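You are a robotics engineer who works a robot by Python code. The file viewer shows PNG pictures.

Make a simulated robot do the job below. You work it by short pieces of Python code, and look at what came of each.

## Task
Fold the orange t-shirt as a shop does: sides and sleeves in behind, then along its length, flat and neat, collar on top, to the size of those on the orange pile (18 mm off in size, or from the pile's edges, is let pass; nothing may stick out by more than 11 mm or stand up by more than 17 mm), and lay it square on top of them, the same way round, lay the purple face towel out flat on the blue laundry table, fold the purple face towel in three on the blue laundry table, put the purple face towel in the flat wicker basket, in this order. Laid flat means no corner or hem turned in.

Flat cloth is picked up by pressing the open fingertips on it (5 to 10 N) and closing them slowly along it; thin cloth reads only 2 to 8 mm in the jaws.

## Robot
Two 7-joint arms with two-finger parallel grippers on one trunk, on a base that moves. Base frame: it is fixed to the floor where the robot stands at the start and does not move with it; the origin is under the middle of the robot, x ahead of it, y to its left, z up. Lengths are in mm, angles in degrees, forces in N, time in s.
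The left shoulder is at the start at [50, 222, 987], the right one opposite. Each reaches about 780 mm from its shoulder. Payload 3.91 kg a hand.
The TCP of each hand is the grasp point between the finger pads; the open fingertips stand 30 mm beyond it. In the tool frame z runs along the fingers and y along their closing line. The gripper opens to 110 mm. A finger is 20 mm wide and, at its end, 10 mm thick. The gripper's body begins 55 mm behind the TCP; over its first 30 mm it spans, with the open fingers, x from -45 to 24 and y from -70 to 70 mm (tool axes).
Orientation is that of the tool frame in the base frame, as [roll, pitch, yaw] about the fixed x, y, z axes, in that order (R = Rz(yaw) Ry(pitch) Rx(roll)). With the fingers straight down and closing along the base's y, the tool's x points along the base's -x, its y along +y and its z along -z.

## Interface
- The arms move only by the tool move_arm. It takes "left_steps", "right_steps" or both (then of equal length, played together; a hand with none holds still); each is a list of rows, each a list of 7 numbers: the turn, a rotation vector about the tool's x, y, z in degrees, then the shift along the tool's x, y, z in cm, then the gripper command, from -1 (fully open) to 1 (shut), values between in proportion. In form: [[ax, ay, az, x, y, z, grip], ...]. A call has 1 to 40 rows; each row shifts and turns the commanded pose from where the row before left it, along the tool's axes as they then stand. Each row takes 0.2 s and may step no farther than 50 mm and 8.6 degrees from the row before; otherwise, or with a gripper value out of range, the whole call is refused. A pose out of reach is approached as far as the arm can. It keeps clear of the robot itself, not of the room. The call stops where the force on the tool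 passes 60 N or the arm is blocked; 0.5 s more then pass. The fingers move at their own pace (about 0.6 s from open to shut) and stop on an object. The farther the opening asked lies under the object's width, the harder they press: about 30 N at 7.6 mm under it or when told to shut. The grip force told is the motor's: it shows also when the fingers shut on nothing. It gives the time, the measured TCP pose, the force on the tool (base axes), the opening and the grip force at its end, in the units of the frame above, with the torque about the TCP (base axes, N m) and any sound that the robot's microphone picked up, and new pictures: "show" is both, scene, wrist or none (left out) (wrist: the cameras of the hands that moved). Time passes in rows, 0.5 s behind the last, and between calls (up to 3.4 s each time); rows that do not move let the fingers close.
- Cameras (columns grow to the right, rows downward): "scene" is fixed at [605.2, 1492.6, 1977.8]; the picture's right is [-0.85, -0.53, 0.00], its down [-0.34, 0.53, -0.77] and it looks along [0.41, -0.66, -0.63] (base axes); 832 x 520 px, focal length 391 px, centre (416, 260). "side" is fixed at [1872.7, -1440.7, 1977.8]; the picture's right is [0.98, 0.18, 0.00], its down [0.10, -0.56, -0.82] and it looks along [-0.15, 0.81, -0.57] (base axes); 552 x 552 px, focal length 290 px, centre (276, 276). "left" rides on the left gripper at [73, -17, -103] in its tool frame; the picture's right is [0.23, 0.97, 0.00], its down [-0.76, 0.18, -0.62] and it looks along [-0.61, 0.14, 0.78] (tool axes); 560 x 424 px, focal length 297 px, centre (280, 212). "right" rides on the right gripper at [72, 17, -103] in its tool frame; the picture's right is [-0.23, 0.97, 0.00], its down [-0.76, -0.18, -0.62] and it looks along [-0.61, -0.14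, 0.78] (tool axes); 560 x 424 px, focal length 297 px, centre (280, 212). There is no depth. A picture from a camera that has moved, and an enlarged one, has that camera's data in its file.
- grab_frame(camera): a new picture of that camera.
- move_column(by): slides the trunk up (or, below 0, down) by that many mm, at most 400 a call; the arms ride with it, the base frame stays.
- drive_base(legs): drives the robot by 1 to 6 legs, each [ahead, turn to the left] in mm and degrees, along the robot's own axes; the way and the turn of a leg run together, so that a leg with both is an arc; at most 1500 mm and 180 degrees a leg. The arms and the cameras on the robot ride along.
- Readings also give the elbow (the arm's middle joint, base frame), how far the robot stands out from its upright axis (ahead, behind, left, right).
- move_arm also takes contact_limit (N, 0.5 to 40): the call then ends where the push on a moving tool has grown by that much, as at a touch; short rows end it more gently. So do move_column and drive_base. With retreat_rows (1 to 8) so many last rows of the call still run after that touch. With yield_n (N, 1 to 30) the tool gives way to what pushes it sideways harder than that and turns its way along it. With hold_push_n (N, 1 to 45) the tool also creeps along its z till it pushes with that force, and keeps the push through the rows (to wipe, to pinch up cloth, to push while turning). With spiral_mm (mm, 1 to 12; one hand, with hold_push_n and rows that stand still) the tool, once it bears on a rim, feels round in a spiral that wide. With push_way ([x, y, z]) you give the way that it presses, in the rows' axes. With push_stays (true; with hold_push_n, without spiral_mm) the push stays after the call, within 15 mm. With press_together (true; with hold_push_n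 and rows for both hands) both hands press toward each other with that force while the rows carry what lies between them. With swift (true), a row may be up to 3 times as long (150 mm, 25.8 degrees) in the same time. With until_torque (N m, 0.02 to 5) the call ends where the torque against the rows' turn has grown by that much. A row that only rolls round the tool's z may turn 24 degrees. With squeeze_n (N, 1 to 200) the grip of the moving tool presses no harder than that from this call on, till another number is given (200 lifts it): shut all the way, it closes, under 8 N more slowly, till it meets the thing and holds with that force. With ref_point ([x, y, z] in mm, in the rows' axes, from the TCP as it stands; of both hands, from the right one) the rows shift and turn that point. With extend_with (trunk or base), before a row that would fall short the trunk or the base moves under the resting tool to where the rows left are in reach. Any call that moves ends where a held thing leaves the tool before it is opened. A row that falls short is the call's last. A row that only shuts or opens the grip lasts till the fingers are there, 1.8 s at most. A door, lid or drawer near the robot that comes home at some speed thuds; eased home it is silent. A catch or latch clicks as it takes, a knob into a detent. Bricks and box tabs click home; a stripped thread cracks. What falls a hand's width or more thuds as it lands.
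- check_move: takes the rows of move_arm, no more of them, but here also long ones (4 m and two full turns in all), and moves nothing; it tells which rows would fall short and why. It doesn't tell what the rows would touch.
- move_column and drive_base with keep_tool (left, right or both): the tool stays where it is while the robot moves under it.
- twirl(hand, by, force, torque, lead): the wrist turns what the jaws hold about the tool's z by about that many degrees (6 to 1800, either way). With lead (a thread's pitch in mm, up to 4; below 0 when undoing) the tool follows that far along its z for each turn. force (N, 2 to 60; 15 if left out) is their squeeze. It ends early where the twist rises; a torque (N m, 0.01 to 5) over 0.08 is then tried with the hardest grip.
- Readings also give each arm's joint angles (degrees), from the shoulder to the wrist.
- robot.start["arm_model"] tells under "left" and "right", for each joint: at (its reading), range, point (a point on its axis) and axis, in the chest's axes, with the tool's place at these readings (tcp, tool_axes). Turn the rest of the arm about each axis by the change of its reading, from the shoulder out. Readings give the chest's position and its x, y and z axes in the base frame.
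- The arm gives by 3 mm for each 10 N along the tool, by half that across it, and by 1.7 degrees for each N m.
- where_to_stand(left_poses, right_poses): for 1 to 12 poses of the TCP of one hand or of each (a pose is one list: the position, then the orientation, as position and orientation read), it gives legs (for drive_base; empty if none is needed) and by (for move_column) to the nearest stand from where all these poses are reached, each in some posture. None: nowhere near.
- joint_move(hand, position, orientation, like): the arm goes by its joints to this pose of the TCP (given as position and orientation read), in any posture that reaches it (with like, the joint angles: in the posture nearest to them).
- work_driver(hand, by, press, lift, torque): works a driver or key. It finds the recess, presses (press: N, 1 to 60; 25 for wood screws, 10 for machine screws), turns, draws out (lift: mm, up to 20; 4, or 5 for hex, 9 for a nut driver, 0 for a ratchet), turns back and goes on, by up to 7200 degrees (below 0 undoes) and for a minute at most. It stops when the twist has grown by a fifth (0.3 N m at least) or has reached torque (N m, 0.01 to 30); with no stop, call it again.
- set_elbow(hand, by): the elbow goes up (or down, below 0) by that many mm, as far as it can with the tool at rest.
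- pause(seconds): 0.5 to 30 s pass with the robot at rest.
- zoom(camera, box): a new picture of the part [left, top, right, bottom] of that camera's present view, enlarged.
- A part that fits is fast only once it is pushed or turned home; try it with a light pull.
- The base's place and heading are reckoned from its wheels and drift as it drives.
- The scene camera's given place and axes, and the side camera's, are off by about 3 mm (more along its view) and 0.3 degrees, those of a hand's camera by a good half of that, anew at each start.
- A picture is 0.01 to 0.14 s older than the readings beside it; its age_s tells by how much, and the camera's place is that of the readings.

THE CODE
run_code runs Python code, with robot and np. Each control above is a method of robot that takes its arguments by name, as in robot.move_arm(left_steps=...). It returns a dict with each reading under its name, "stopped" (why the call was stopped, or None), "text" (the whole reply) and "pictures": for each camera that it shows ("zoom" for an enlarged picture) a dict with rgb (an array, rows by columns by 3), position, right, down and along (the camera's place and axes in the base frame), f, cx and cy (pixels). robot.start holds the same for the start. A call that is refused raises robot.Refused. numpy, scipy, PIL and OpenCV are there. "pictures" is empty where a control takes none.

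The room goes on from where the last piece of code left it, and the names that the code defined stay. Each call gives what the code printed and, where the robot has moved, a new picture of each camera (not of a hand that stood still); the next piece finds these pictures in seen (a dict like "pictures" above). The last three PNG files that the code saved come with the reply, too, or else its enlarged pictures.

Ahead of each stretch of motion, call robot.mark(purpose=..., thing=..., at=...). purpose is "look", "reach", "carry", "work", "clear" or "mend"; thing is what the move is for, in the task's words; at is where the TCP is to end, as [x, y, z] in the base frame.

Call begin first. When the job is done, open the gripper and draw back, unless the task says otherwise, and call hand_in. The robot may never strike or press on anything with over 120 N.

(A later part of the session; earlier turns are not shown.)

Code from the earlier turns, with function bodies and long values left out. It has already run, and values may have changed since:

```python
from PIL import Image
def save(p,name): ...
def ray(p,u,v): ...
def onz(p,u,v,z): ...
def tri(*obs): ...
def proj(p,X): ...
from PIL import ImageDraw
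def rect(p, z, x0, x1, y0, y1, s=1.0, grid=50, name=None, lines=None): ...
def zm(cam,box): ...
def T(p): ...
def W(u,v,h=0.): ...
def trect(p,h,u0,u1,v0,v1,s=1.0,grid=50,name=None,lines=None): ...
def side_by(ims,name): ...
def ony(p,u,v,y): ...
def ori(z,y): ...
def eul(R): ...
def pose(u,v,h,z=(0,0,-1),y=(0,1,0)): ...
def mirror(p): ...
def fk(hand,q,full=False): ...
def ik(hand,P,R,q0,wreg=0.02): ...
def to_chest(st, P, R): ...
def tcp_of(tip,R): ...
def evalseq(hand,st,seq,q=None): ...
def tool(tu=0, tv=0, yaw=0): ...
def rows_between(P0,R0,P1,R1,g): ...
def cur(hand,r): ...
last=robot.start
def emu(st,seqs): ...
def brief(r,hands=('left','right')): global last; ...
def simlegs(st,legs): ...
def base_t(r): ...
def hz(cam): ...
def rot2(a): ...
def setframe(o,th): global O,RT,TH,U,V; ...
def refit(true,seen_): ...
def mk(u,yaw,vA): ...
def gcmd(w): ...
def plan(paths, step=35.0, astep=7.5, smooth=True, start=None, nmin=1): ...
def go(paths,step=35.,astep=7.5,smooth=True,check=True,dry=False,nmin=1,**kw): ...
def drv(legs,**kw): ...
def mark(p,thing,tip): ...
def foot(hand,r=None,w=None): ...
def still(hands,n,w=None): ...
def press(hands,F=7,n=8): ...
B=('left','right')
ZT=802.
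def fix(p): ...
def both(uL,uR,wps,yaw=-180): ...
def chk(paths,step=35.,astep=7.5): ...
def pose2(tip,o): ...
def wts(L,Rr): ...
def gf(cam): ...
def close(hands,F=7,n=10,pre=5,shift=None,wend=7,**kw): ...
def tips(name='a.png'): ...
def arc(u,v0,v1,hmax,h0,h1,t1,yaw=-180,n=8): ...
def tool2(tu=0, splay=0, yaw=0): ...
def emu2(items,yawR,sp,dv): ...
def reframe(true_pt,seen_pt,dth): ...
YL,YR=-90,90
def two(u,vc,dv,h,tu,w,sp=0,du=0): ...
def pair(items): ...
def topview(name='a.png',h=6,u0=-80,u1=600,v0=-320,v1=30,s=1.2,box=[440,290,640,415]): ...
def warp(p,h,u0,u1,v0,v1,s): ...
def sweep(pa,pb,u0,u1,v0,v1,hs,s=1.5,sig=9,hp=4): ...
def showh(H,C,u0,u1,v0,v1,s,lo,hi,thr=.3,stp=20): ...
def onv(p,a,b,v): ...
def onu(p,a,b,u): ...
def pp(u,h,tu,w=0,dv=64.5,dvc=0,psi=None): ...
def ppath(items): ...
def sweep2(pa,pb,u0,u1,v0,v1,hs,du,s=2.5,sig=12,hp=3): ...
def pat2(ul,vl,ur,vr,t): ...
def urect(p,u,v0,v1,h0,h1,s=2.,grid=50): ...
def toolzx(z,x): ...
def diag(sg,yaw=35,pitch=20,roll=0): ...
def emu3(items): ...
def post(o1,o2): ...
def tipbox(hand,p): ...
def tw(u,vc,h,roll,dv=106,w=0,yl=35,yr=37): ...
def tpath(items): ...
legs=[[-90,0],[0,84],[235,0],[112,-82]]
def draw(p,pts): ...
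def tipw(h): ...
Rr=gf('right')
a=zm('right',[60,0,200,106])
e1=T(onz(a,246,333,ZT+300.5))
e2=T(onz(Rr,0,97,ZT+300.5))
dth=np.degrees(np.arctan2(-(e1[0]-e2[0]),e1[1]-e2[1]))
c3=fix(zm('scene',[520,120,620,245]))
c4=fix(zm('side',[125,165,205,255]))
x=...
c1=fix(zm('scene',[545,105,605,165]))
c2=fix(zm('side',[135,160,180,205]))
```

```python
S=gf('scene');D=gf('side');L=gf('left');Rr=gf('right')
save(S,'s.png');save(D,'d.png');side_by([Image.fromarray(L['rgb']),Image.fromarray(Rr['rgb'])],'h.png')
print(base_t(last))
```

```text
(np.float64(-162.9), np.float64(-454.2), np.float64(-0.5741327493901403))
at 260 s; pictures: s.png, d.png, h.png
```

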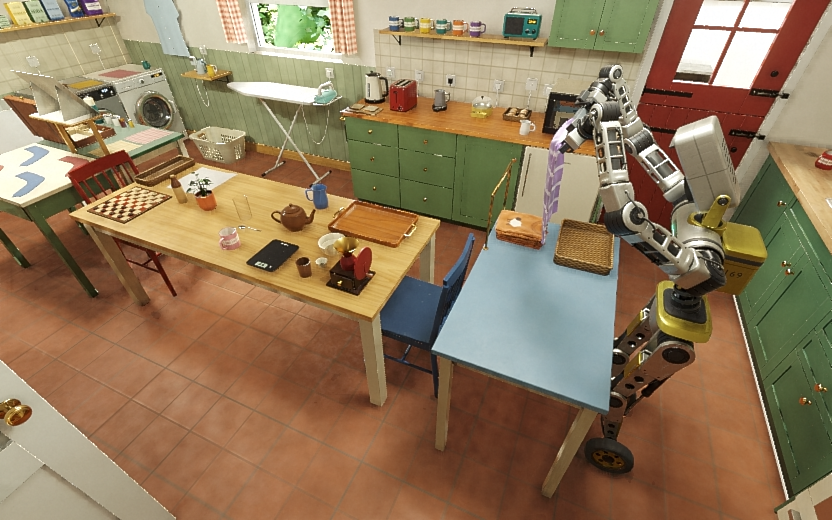

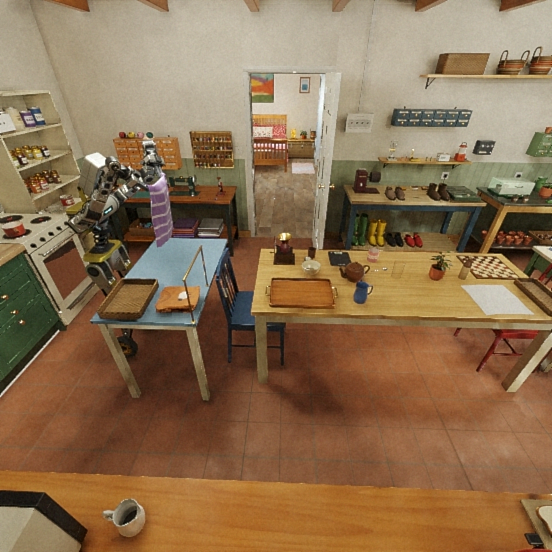

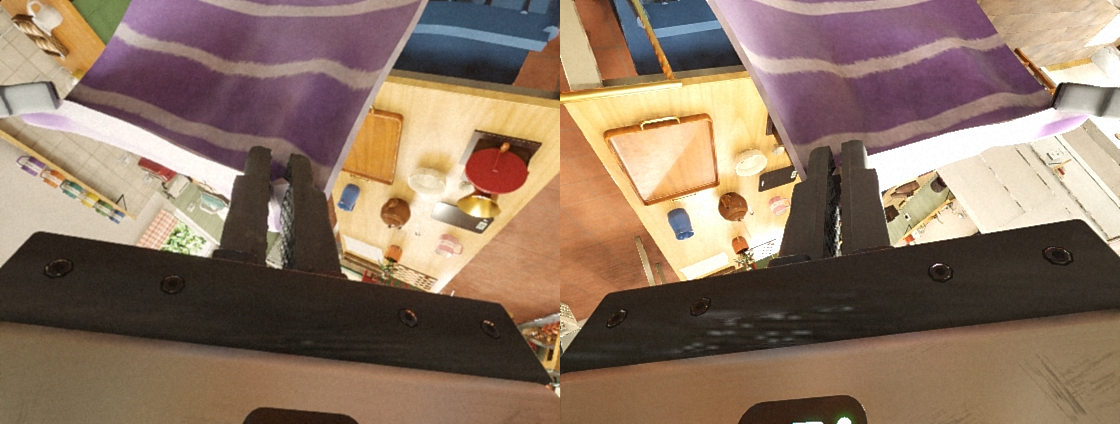

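```python
vc=-432
P1=[(440,-470,480,40),(485,vc,392,42)]
P2=[(450,vc,352,45),(300,vc,215,55),(165,vc,85,62),(105,vc,32,65),(70,vc,16,65)]
print(chk(tpath(P1)))
print(chk(tpath(P1+P2)))
z=fix(zm('scene',[500,100,640,260]));zz=fix(zm('side',[120,150,210,260]))
side_by([Image.fromarray(z['rgb']),Image.fromarray(zz['rgb'])],'a.png')
tips('b.png')
```

```text
(9, 'every row is in reach')
(25, 'every row is in reach')
at 260 s; pictures: scene, side, a.png, b.png
```

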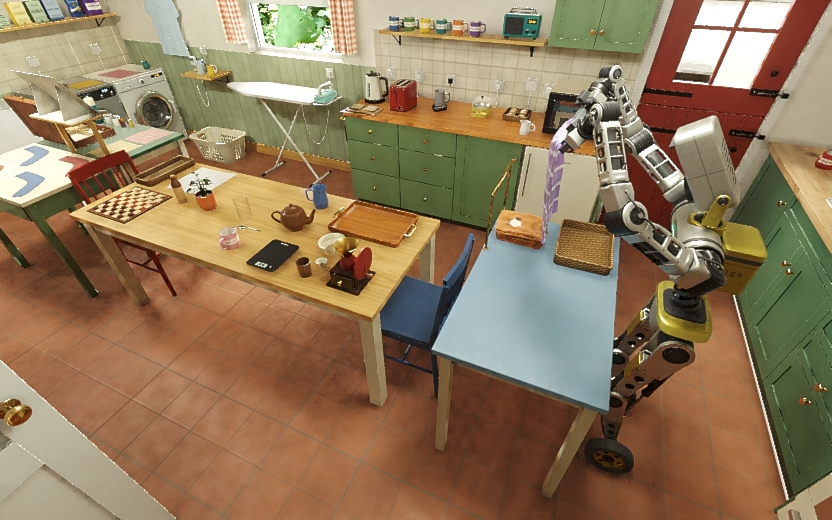

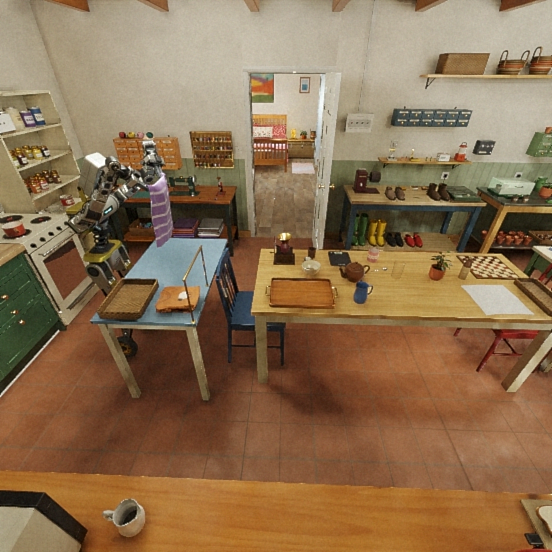

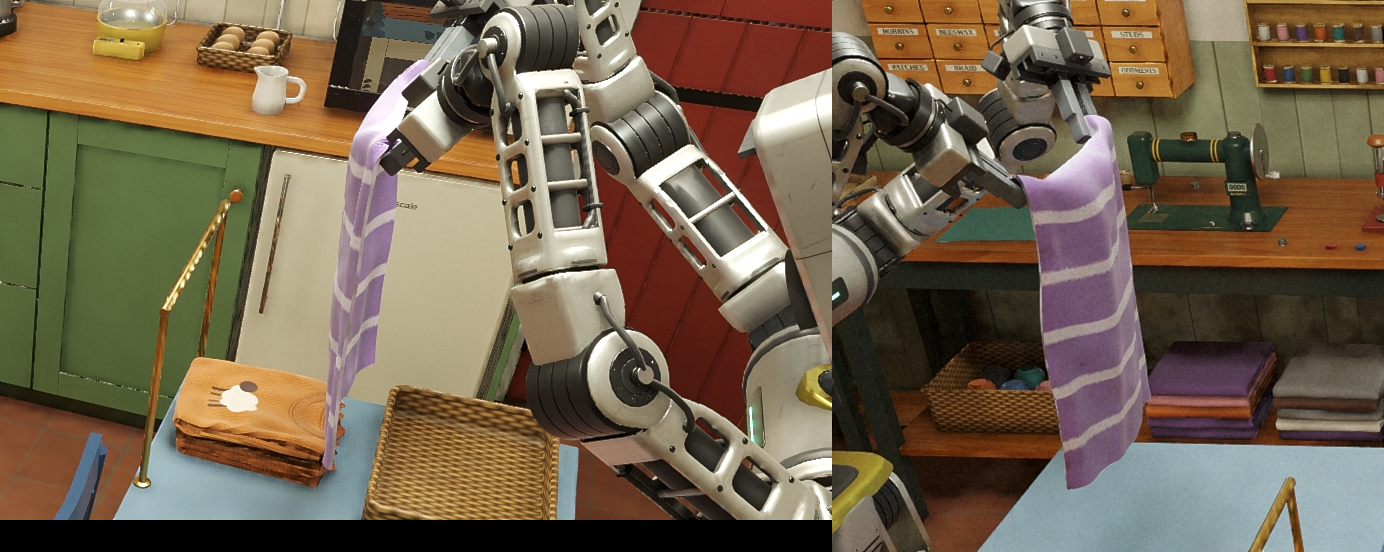

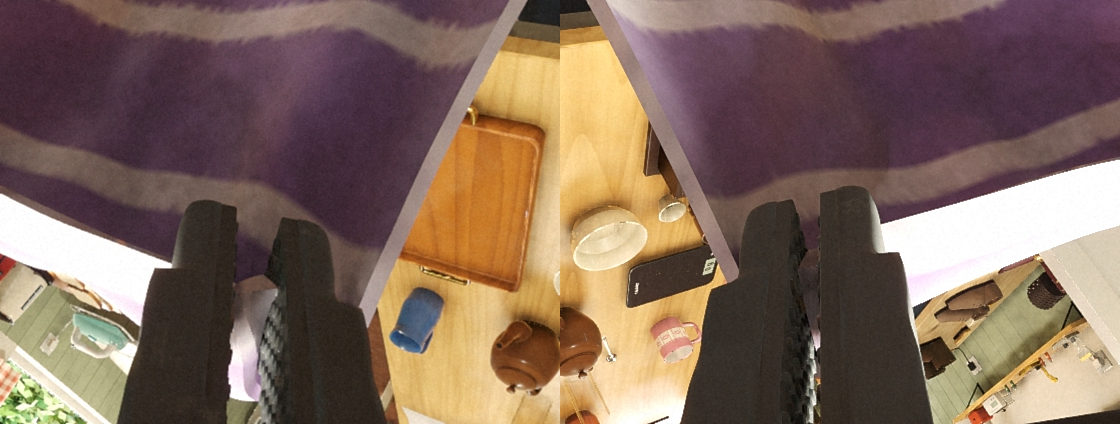

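```python
mark('carry','purple face towel',(70,vc,16))
r=go(tpath(P1),step=30)
z=fix(zm('scene',[470,150,650,330]));zz=fix(zm('side',[130,190,230,290]))
side_by([Image.fromarray(z['rgb']),Image.fromarray(zz['rgb'])],'a.png')
urect(zz,475,-640,-240,-30,450,1.5).save('b.png')
```

```text
t 263.5 stopped None base [374.2, 82.8, 3.4] chest [373.2, 80.1, 1232.4]
  left tip [ 484.5 -326.1  392.7] z [ 0.35 -0.54 -0.77] y [ 0.43  0.82 -0.38] F [1.3, -0.5, -0.9] w 8.0 gf 11.7 q [90, 27, -57, 56, 91, -82, 7]
  right tip [ 484.9 -537.8  391.8] z [ 0.33  0.57 -0.76] y [-0.45  0.8   0.4 ] F [1.4, -0.9, -0.8] w 2.8 gf 30.4 q [90, 20, -58, 52, 90, -80, 8]
at 264 s; pictures: scene, right, left, side, a.png, b.png
```

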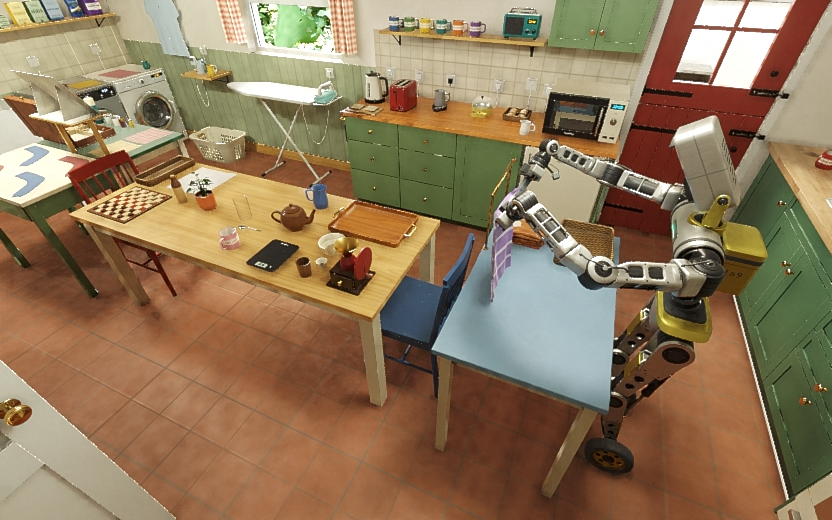

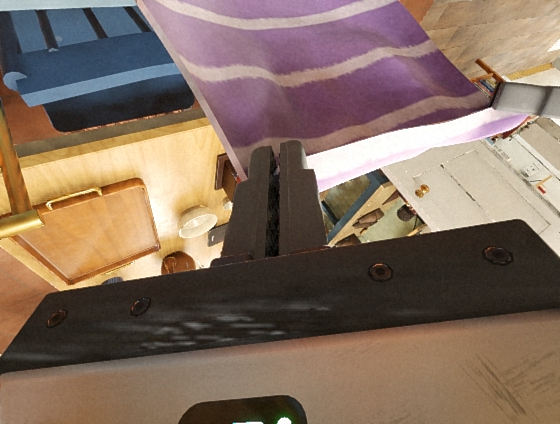

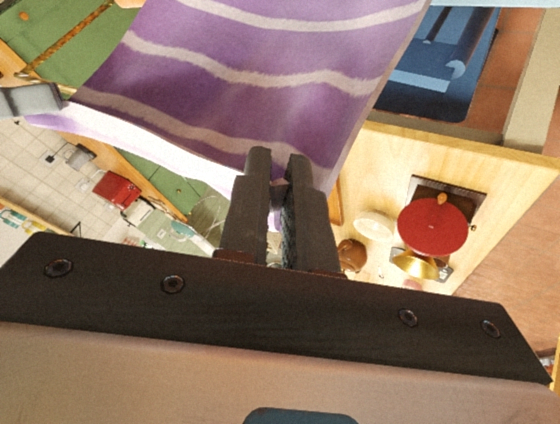

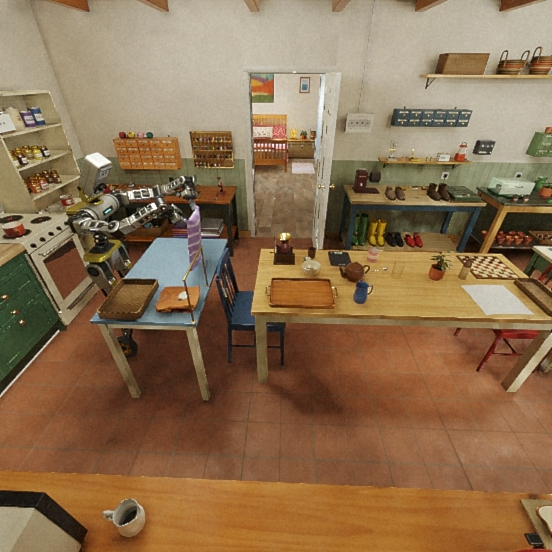

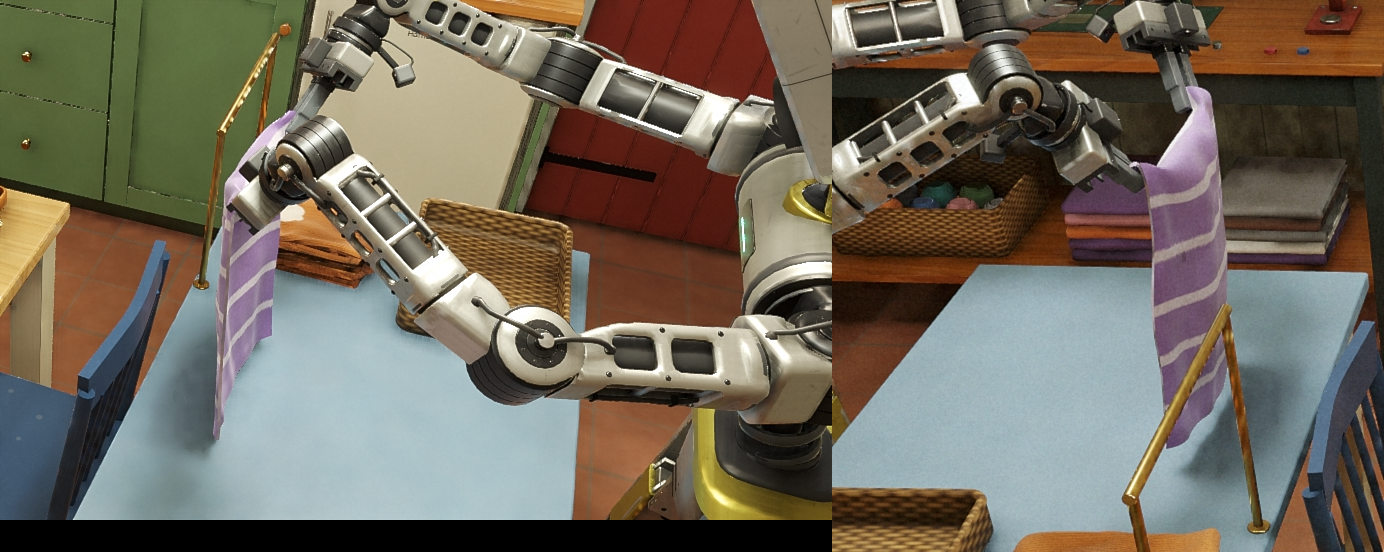

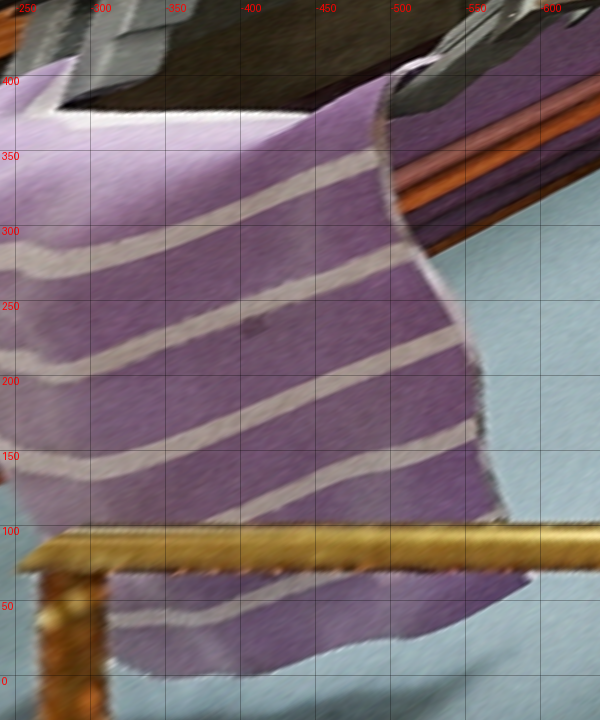

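```python
try:
    print(tri([(z,272,335),(zz,340,447)]))
except Exception as e:
    print(e)
for h in (0,20,40): print(h,T(onz(z,217,438,ZT+h)),T(onz(z,272,335,ZT+h)),T(onz(zz,340,447,ZT+h)))
```

```text
not enough values to unpack (expected 3, got 2)
0 [ 476.1 -325.8    0. ] [ 457.1 -587.6    0. ] [ 445.5 -498.6    0. ]
20 [ 473.1 -305.5   20. ] [ 454.3 -562.8   20. ] [ 457.  -528.1   20. ]
40 [ 470.  -285.2   40. ] [ 451.6 -538.    40. ] [ 468.5 -557.7   40. ]
at 264 s; pictures: none, as the robot has not moved
```

```python
r=go(tpath([(452,vc,352,45),(305,vc,215,55),(170,vc,88,62),(110,vc,36,65)]),step=25)
z=fix(zm('scene',[440,220,640,380]));zz=fix(zm('side',[110,220,230,320]))
side_by([Image.fromarray(z['rgb']),Image.fromarray(zz['rgb'])],'a.png')
side_by([trect(z,3,-30,560,-700,-200,1.2),trect(zz,3,-30,560,-700,-200,1.2)],'b.png')
```

```text
t 269.5 stopped None base [374.2, 82.8, 3.4] chest [373.3, 80.1, 1231.9]
  left tip [ 107.4 -326.    38. ] z [ 0.01 -0.54 -0.84] y [ 0.24  0.82 -0.52] F [1.7, -0.5, 0.4] w 8.0 gf 12.2 q [33, 66, -75, 126, 69, -45, 39]
  right tip [ 110.5 -539.    35.4] z [ 0.01  0.56 -0.83] y [-0.26  0.8   0.54] F [1.7, 0.5, -0.1] w 2.8 gf 30.0 q [36, 56, -78, 124, 62, -47, 46]
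at 270 s; pictures: scene, right, left, side, a.png, b.png
```

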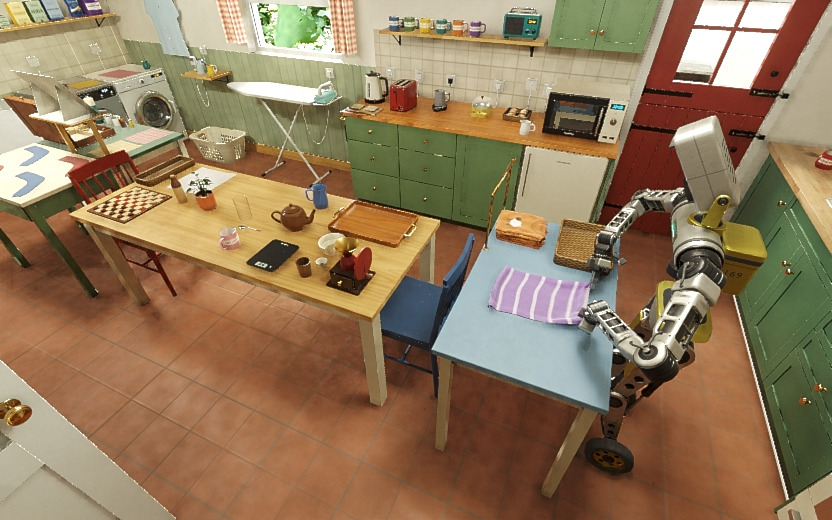

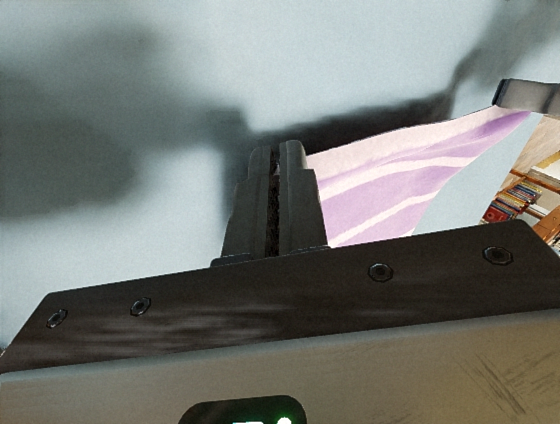

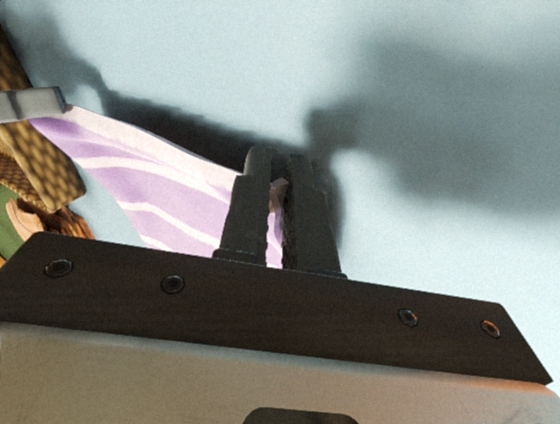

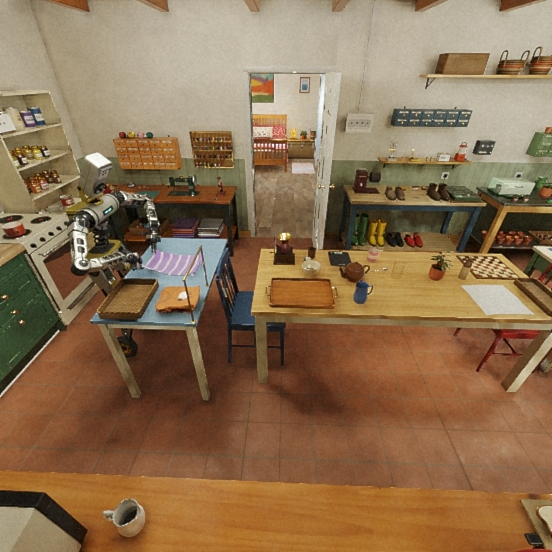

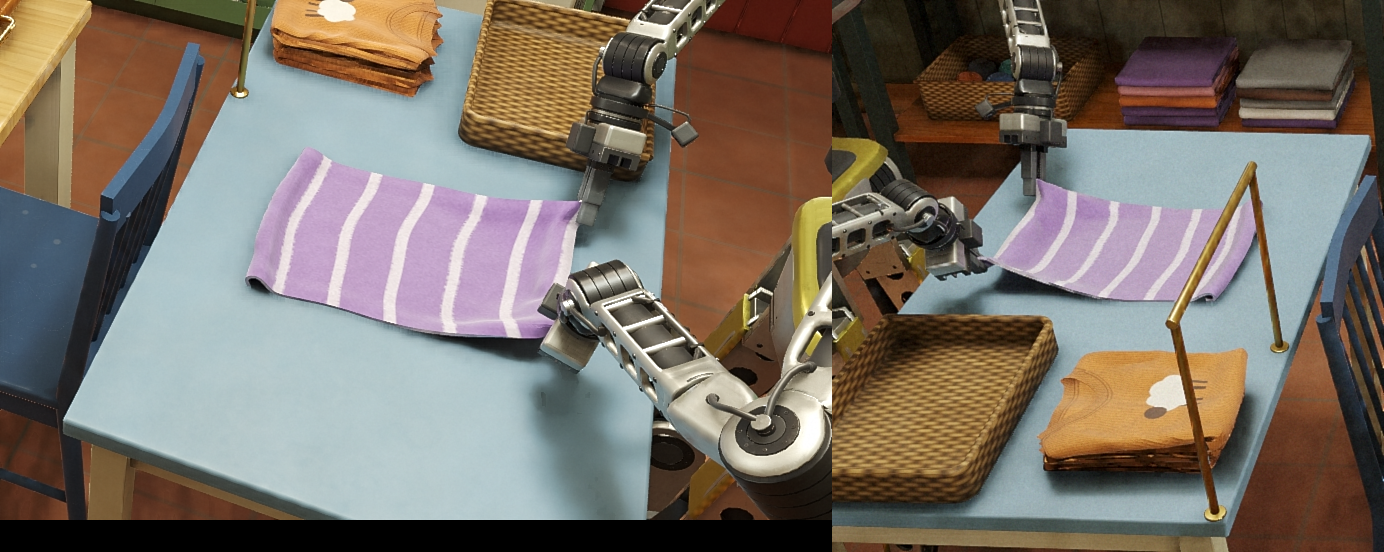

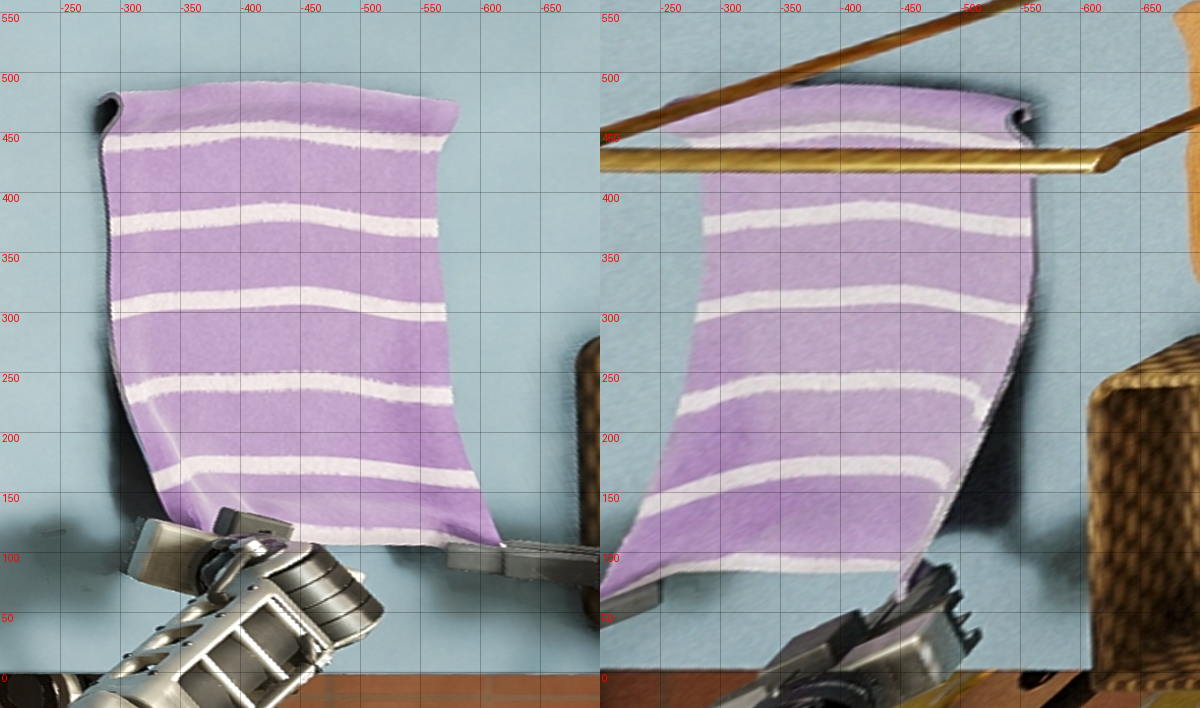

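```python
z1=fix(zm('scene',[478,285,518,315]));z2=fix(zm('side',[178,255,208,285]))
side_by([Image.fromarray(z1['rgb']),Image.fromarray(z2['rgb'])],'a.png')
z3=fix(zm('scene',[480,255,560,325]));z4=fix(zm('side',[140,240,210,290]))
side_by([Image.fromarray(z3['rgb']),Image.fromarray(z4['rgb'])],'b.png')
```

```text
at 270 s; pictures: a.png, b.png
```

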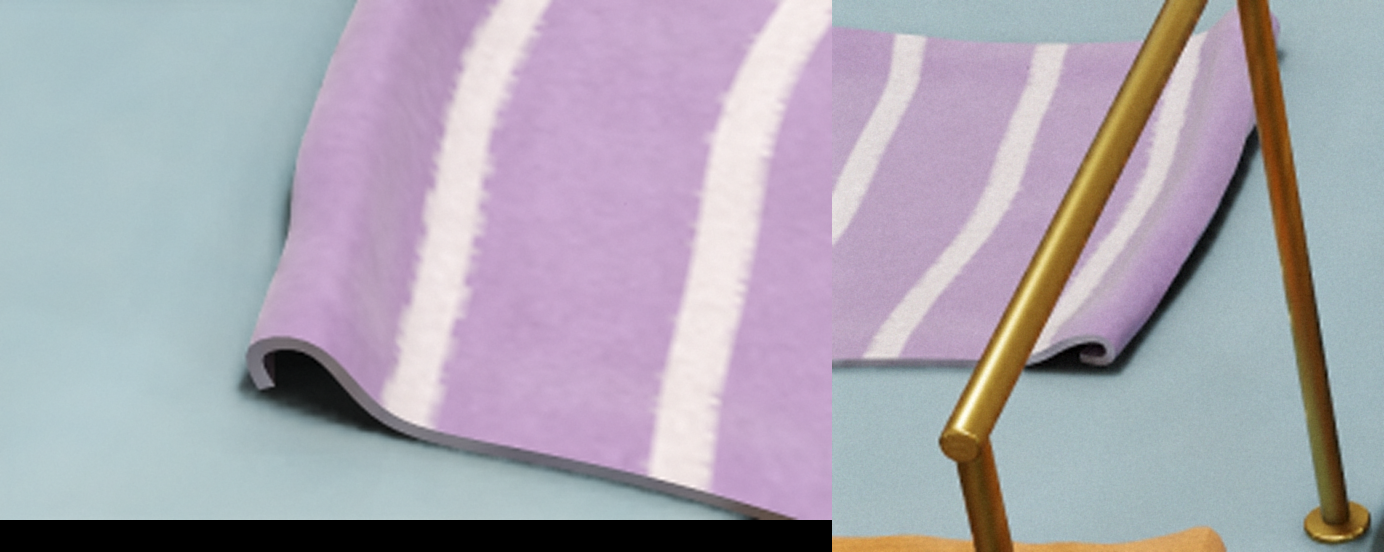

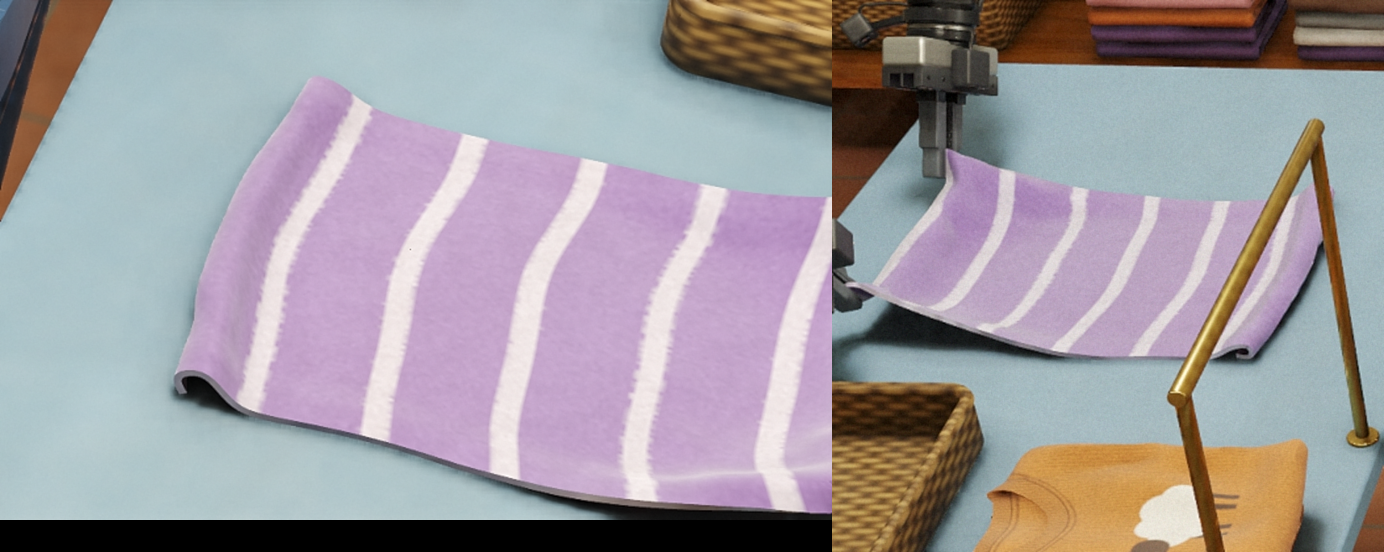

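```python
r=go(tpath([(52,vc,26,65)]),step=15)
def look_towel():
    global z,zz,z1,z2
    z=fix(zm('scene',[470,245,630,345]));zz=fix(zm('side',[125,230,215,300]))
    side_by([Image.fromarray(z['rgb']),Image.fromarray(zz['rgb'])],'a.png')
    side_by([trect(z,3,-30,530,-650,-230,1.4),trect(zz,3,-30,530,-650,-230,1.4)],'b.png')
look_towel()
```

```text
t 271.6 stopped None base [374.2, 82.8, 3.4] chest [373.2, 80.1, 1232.1]
  left tip [  53.9 -326.1   25. ] z [ 0.02 -0.54 -0.84] y [ 0.24  0.82 -0.52] F [1.9, 0.1, -0.5] w 8.0 gf 12.0 q [27, 70, -80, 132, 54, -39, 48]
  right tip [  52.3 -537.9   26.5] z [ 0.    0.57 -0.82] y [-0.25  0.8   0.55] F [0.7, -1.2, -1.9] w 2.8 gf 29.9 q [28, 60, -80, 131, 50, -45, 53]
at 272 s; pictures: scene, right, left, side, a.png, b.png
```

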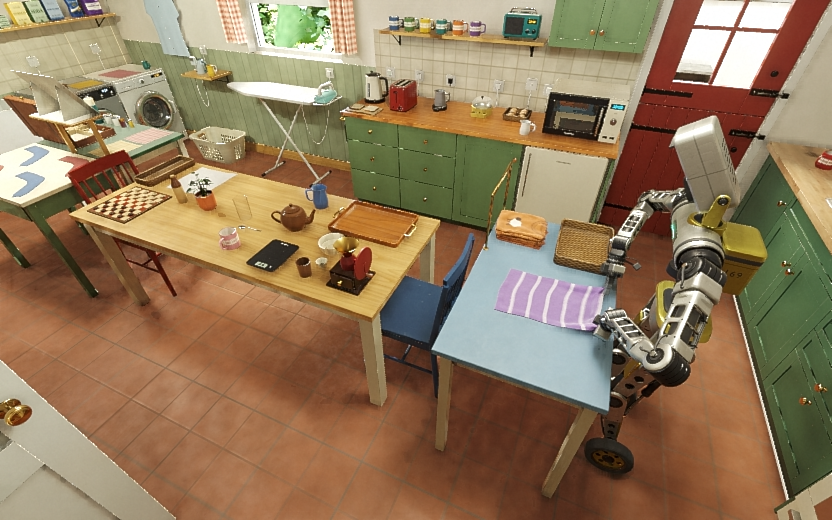

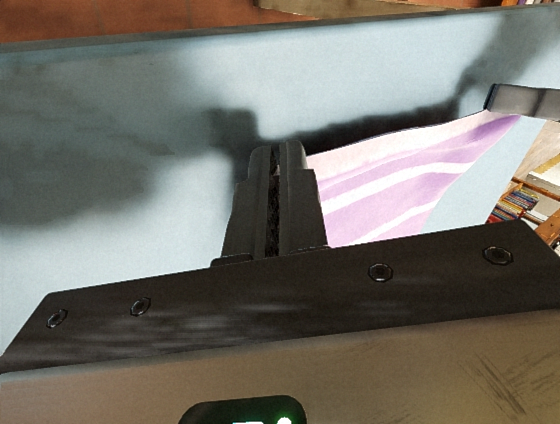

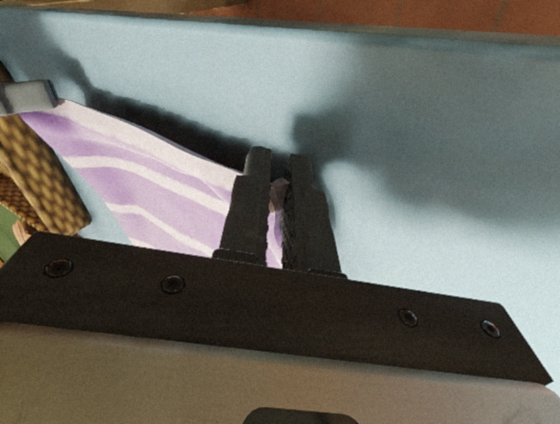

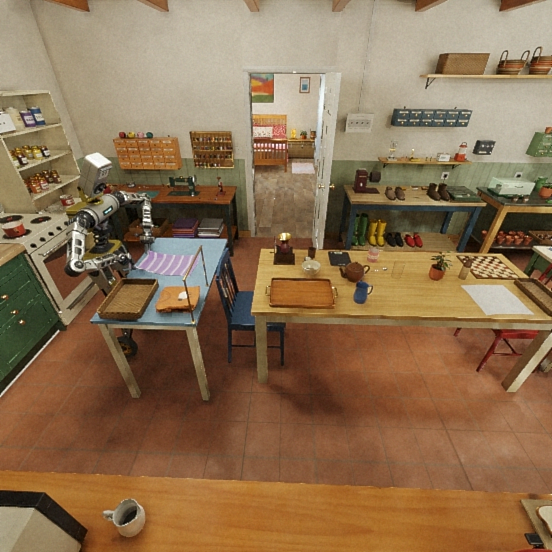

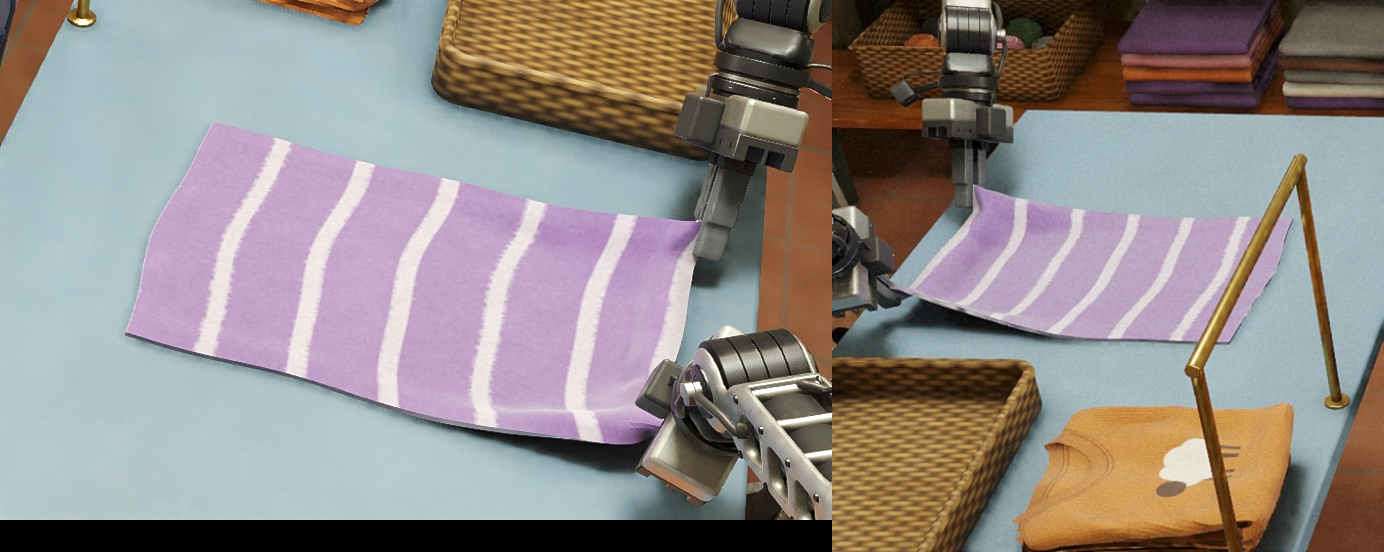

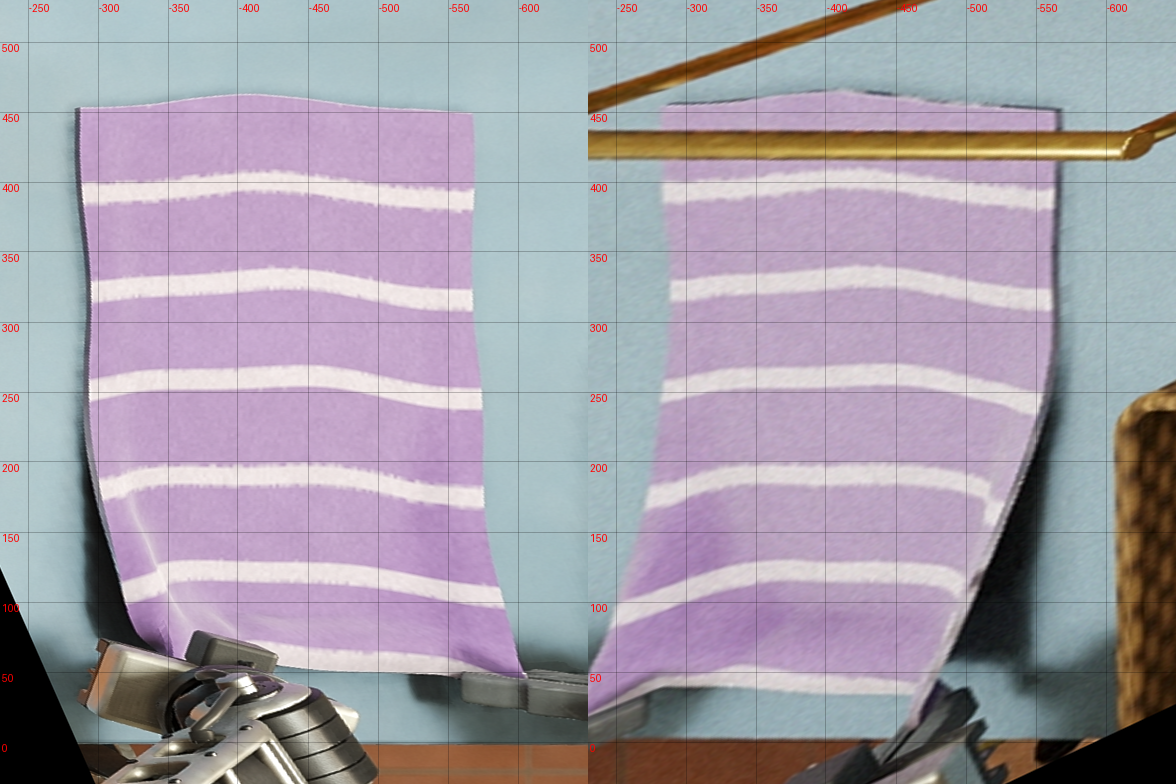

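```python
A=tpath([(47,vc,13,65,108,0)])
Bp=tpath([(46,vc,16,65,109,26),(14,vc,36,65,118,30)])
# then rise, turning toward the pose for the next pinch
nxt=pair([(40,vc,100,120,0,44)])
print(YL,YR)
path={h:A[h]+Bp[h]+nxt[h] for h in('left','right')}
print(chk(path))
path2={h:A[h]+Bp[h] for h in('left','right')}
print(chk(path2))
for u in (30,40,50,60):
    for tu in (0,-10,-20,10):
        p=pair([(u,vc,95,110,tu,44),(u,vc,95,5,tu,44)])
        print(u,tu,chk(p)[1][:160])
```

```text
-90 90
(13, "left hand would fall short: row 5, 6, 7, 8, 9 (row 5: joint 4 at its end (1 is at the shoulder); short by 9.0 mm and 5.0 degrees; the last pose is in reach with the trunk moved by -250.0 mm; with extend_with the robot looks for a place from which the rows are in reach)\nright hand would fall short: row 2 (row 2: the arm would meet the robot's body; short by 14.0 mm and 0.0 degrees; another posture of the arm reaches the last pose; with extend_with the robot looks for a place from which the rows are in reach)")
(2, "right hand would fall short: row 2 (row 2: the arm would meet the robot's body; short by 15.0 mm and 0.0 degrees; the last pose is in reach with the trunk moved by -400.0 mm; with extend_with the robot looks for a place from which the rows are in reach)")
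30 0 left hand would fall short: row 5, 6, 8 (row 5: joint 4 at its end (1 is at the shoulder); short by 10.0 mm and 7.0 degrees; another posture of the arm reaches 
30 -10 every row is in reach
30 -20 every row is in reach
30 10 left hand would fall short: row 4, 5, 6, 7, 8, 9, 10, 12 (row 4: joint 4 at its end (1 is at the shoulder); short by 10.0 mm and 5.0 degrees; another posture of
40 0 left hand would fall short: row 6, 8 (row 6: joint 4 at its end (1 is at the shoulder); short by 8.0 mm and 7.0 degrees; another posture of the arm reaches the 
40 -10 every row is in reach
40 -20 every row is in reach
40 10 left hand would fall short: row 4, 5, 6, 7, 8, 9, 11 (row 4: joint 4 at its end (1 is at the shoulder); short by 6.0 mm and 3.0 degrees; another posture of the 
50 0 left hand would fall short: row 10 (row 10: joint 4 at its end (1 is at the shoulder); short by 3.0 mm and 7.0 degrees; another posture of the arm reaches the l
50 -10 every row is in reach
50 -20 every row is in reach
50 10 left hand would fall short: row 5, 6, 7, 8, 10, 12 (row 5: joint 4 at its end (1 is at the shoulder); short by 10.0 mm and 7.0 degrees; another posture of the a
60 0 every row is in reach
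60 -10 every row is in reach
60 -20 every row is in reach
60 10 left hand would fall short: row 5, 6, 7, 9, 11 (row 5: joint 4 at its end (1 is at the shoulder); short by 4.0 mm and 3.0 degrees; another posture of the arm re
at 272 s; pictures: scene, side
```

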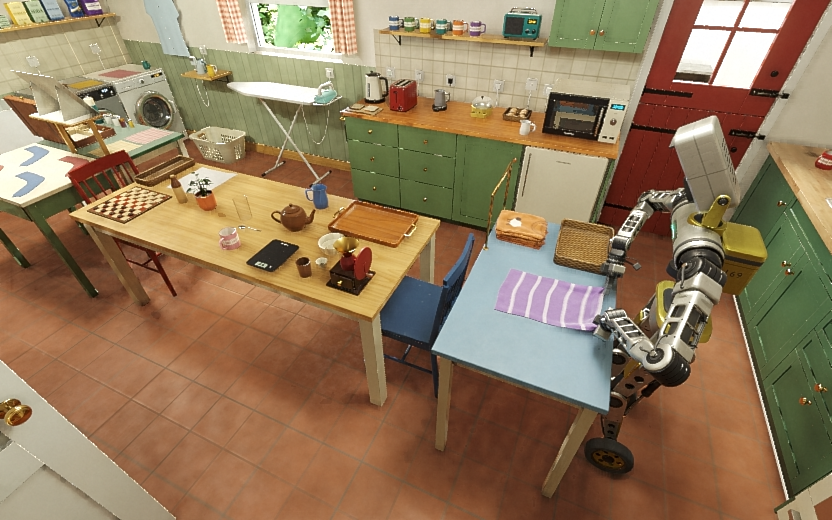

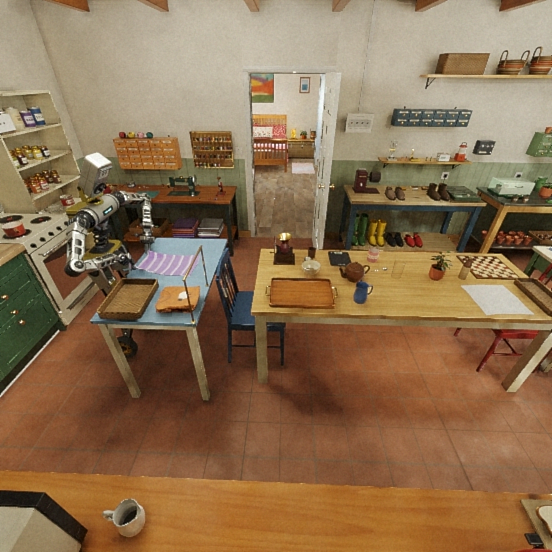

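```python
A=tpath([(50,vc,13,65,108,0)])
Bp=tpath([(50,vc,16,65,109,26)])
C=tpath([(44,vc,46,70,130,34)])
nxt=pair([(52,vc,105,70,-6,44)])
path={h:A[h]+Bp[h]+C[h]+nxt[h] for h in('left','right')}
c=chk(path,step=20);print(c)
if 'short' not in c[1]:
    r=go(A,step=8)
    mark('clear','purple face towel',(52,vc,70))
    r=go(Bp,nmin=3)
    r=go({h:C[h]+nxt[h] for h in('left','right')},step=15)
    look_towel()
```

```text
(14, 'every row is in reach')
t 272.4 stopped None base [374.2, 82.8, 3.4] chest [373.1, 80.1, 1232.1]
  left tip [  48.7 -324.6   13.4] z [ 0.01 -0.53 -0.84] y [ 0.25  0.82 -0.52] F [2.1, -2.1, 0.5] w 8.0 gf 11.8 q [26, 69, -80, 131, 53, -38, 47]
  right tip [  49.7 -539.3   13.5] z [ 0.    0.57 -0.82] y [-0.25  0.8   0.55] F [1.3, -0.9, -1.7] w 2.8 gf 29.8 q [27, 59, -81, 129, 49, -43, 52]
t 273.3 stopped None base [374.2, 82.8, 3.4] chest [373.2, 80.1, 1232.1]
  left tip [  50.2 -322.2   15.6] z [ 0.02 -0.54 -0.84] y [ 0.24  0.82 -0.52] F [2.1, 0.4, -0.2] w 26.2 gf 0.1 q [26, 70, -80, 131, 55, -37, 46]
  right tip [  50.1 -541.7   15.4] z [ 0.01  0.57 -0.82] y [-0.25  0.8   0.55] F [2.3, -2.8, -3.0] w 25.6 gf 0.0 q [27, 60, -80, 130, 49, -43, 53]
t 276.5 stopped None base [374.2, 82.8, 3.4] chest [373.1, 80.1, 1232.8]
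  left tip [  52.6 -326.6   70.5] z [-0.1   0.   -0.99] y [ 0.99 -0.01 -0.1 ] F [1.0, 0.7, 0.2] w 44.2 gf 0.1 q [52, 46, -88, 137, 59, -92, 1]
  right tip [  52.4 -537.1   69.7] z [-0.1  -0.01 -0.99] y [-0.99  0.    0.1 ] F [1.0, -1.8, -0.7] w 43.6 gf 0.0 q [57, 32, -94, 131, 61, -92, 9]
at 276 s; pictures: scene, right, left, side, a.png, b.png
```

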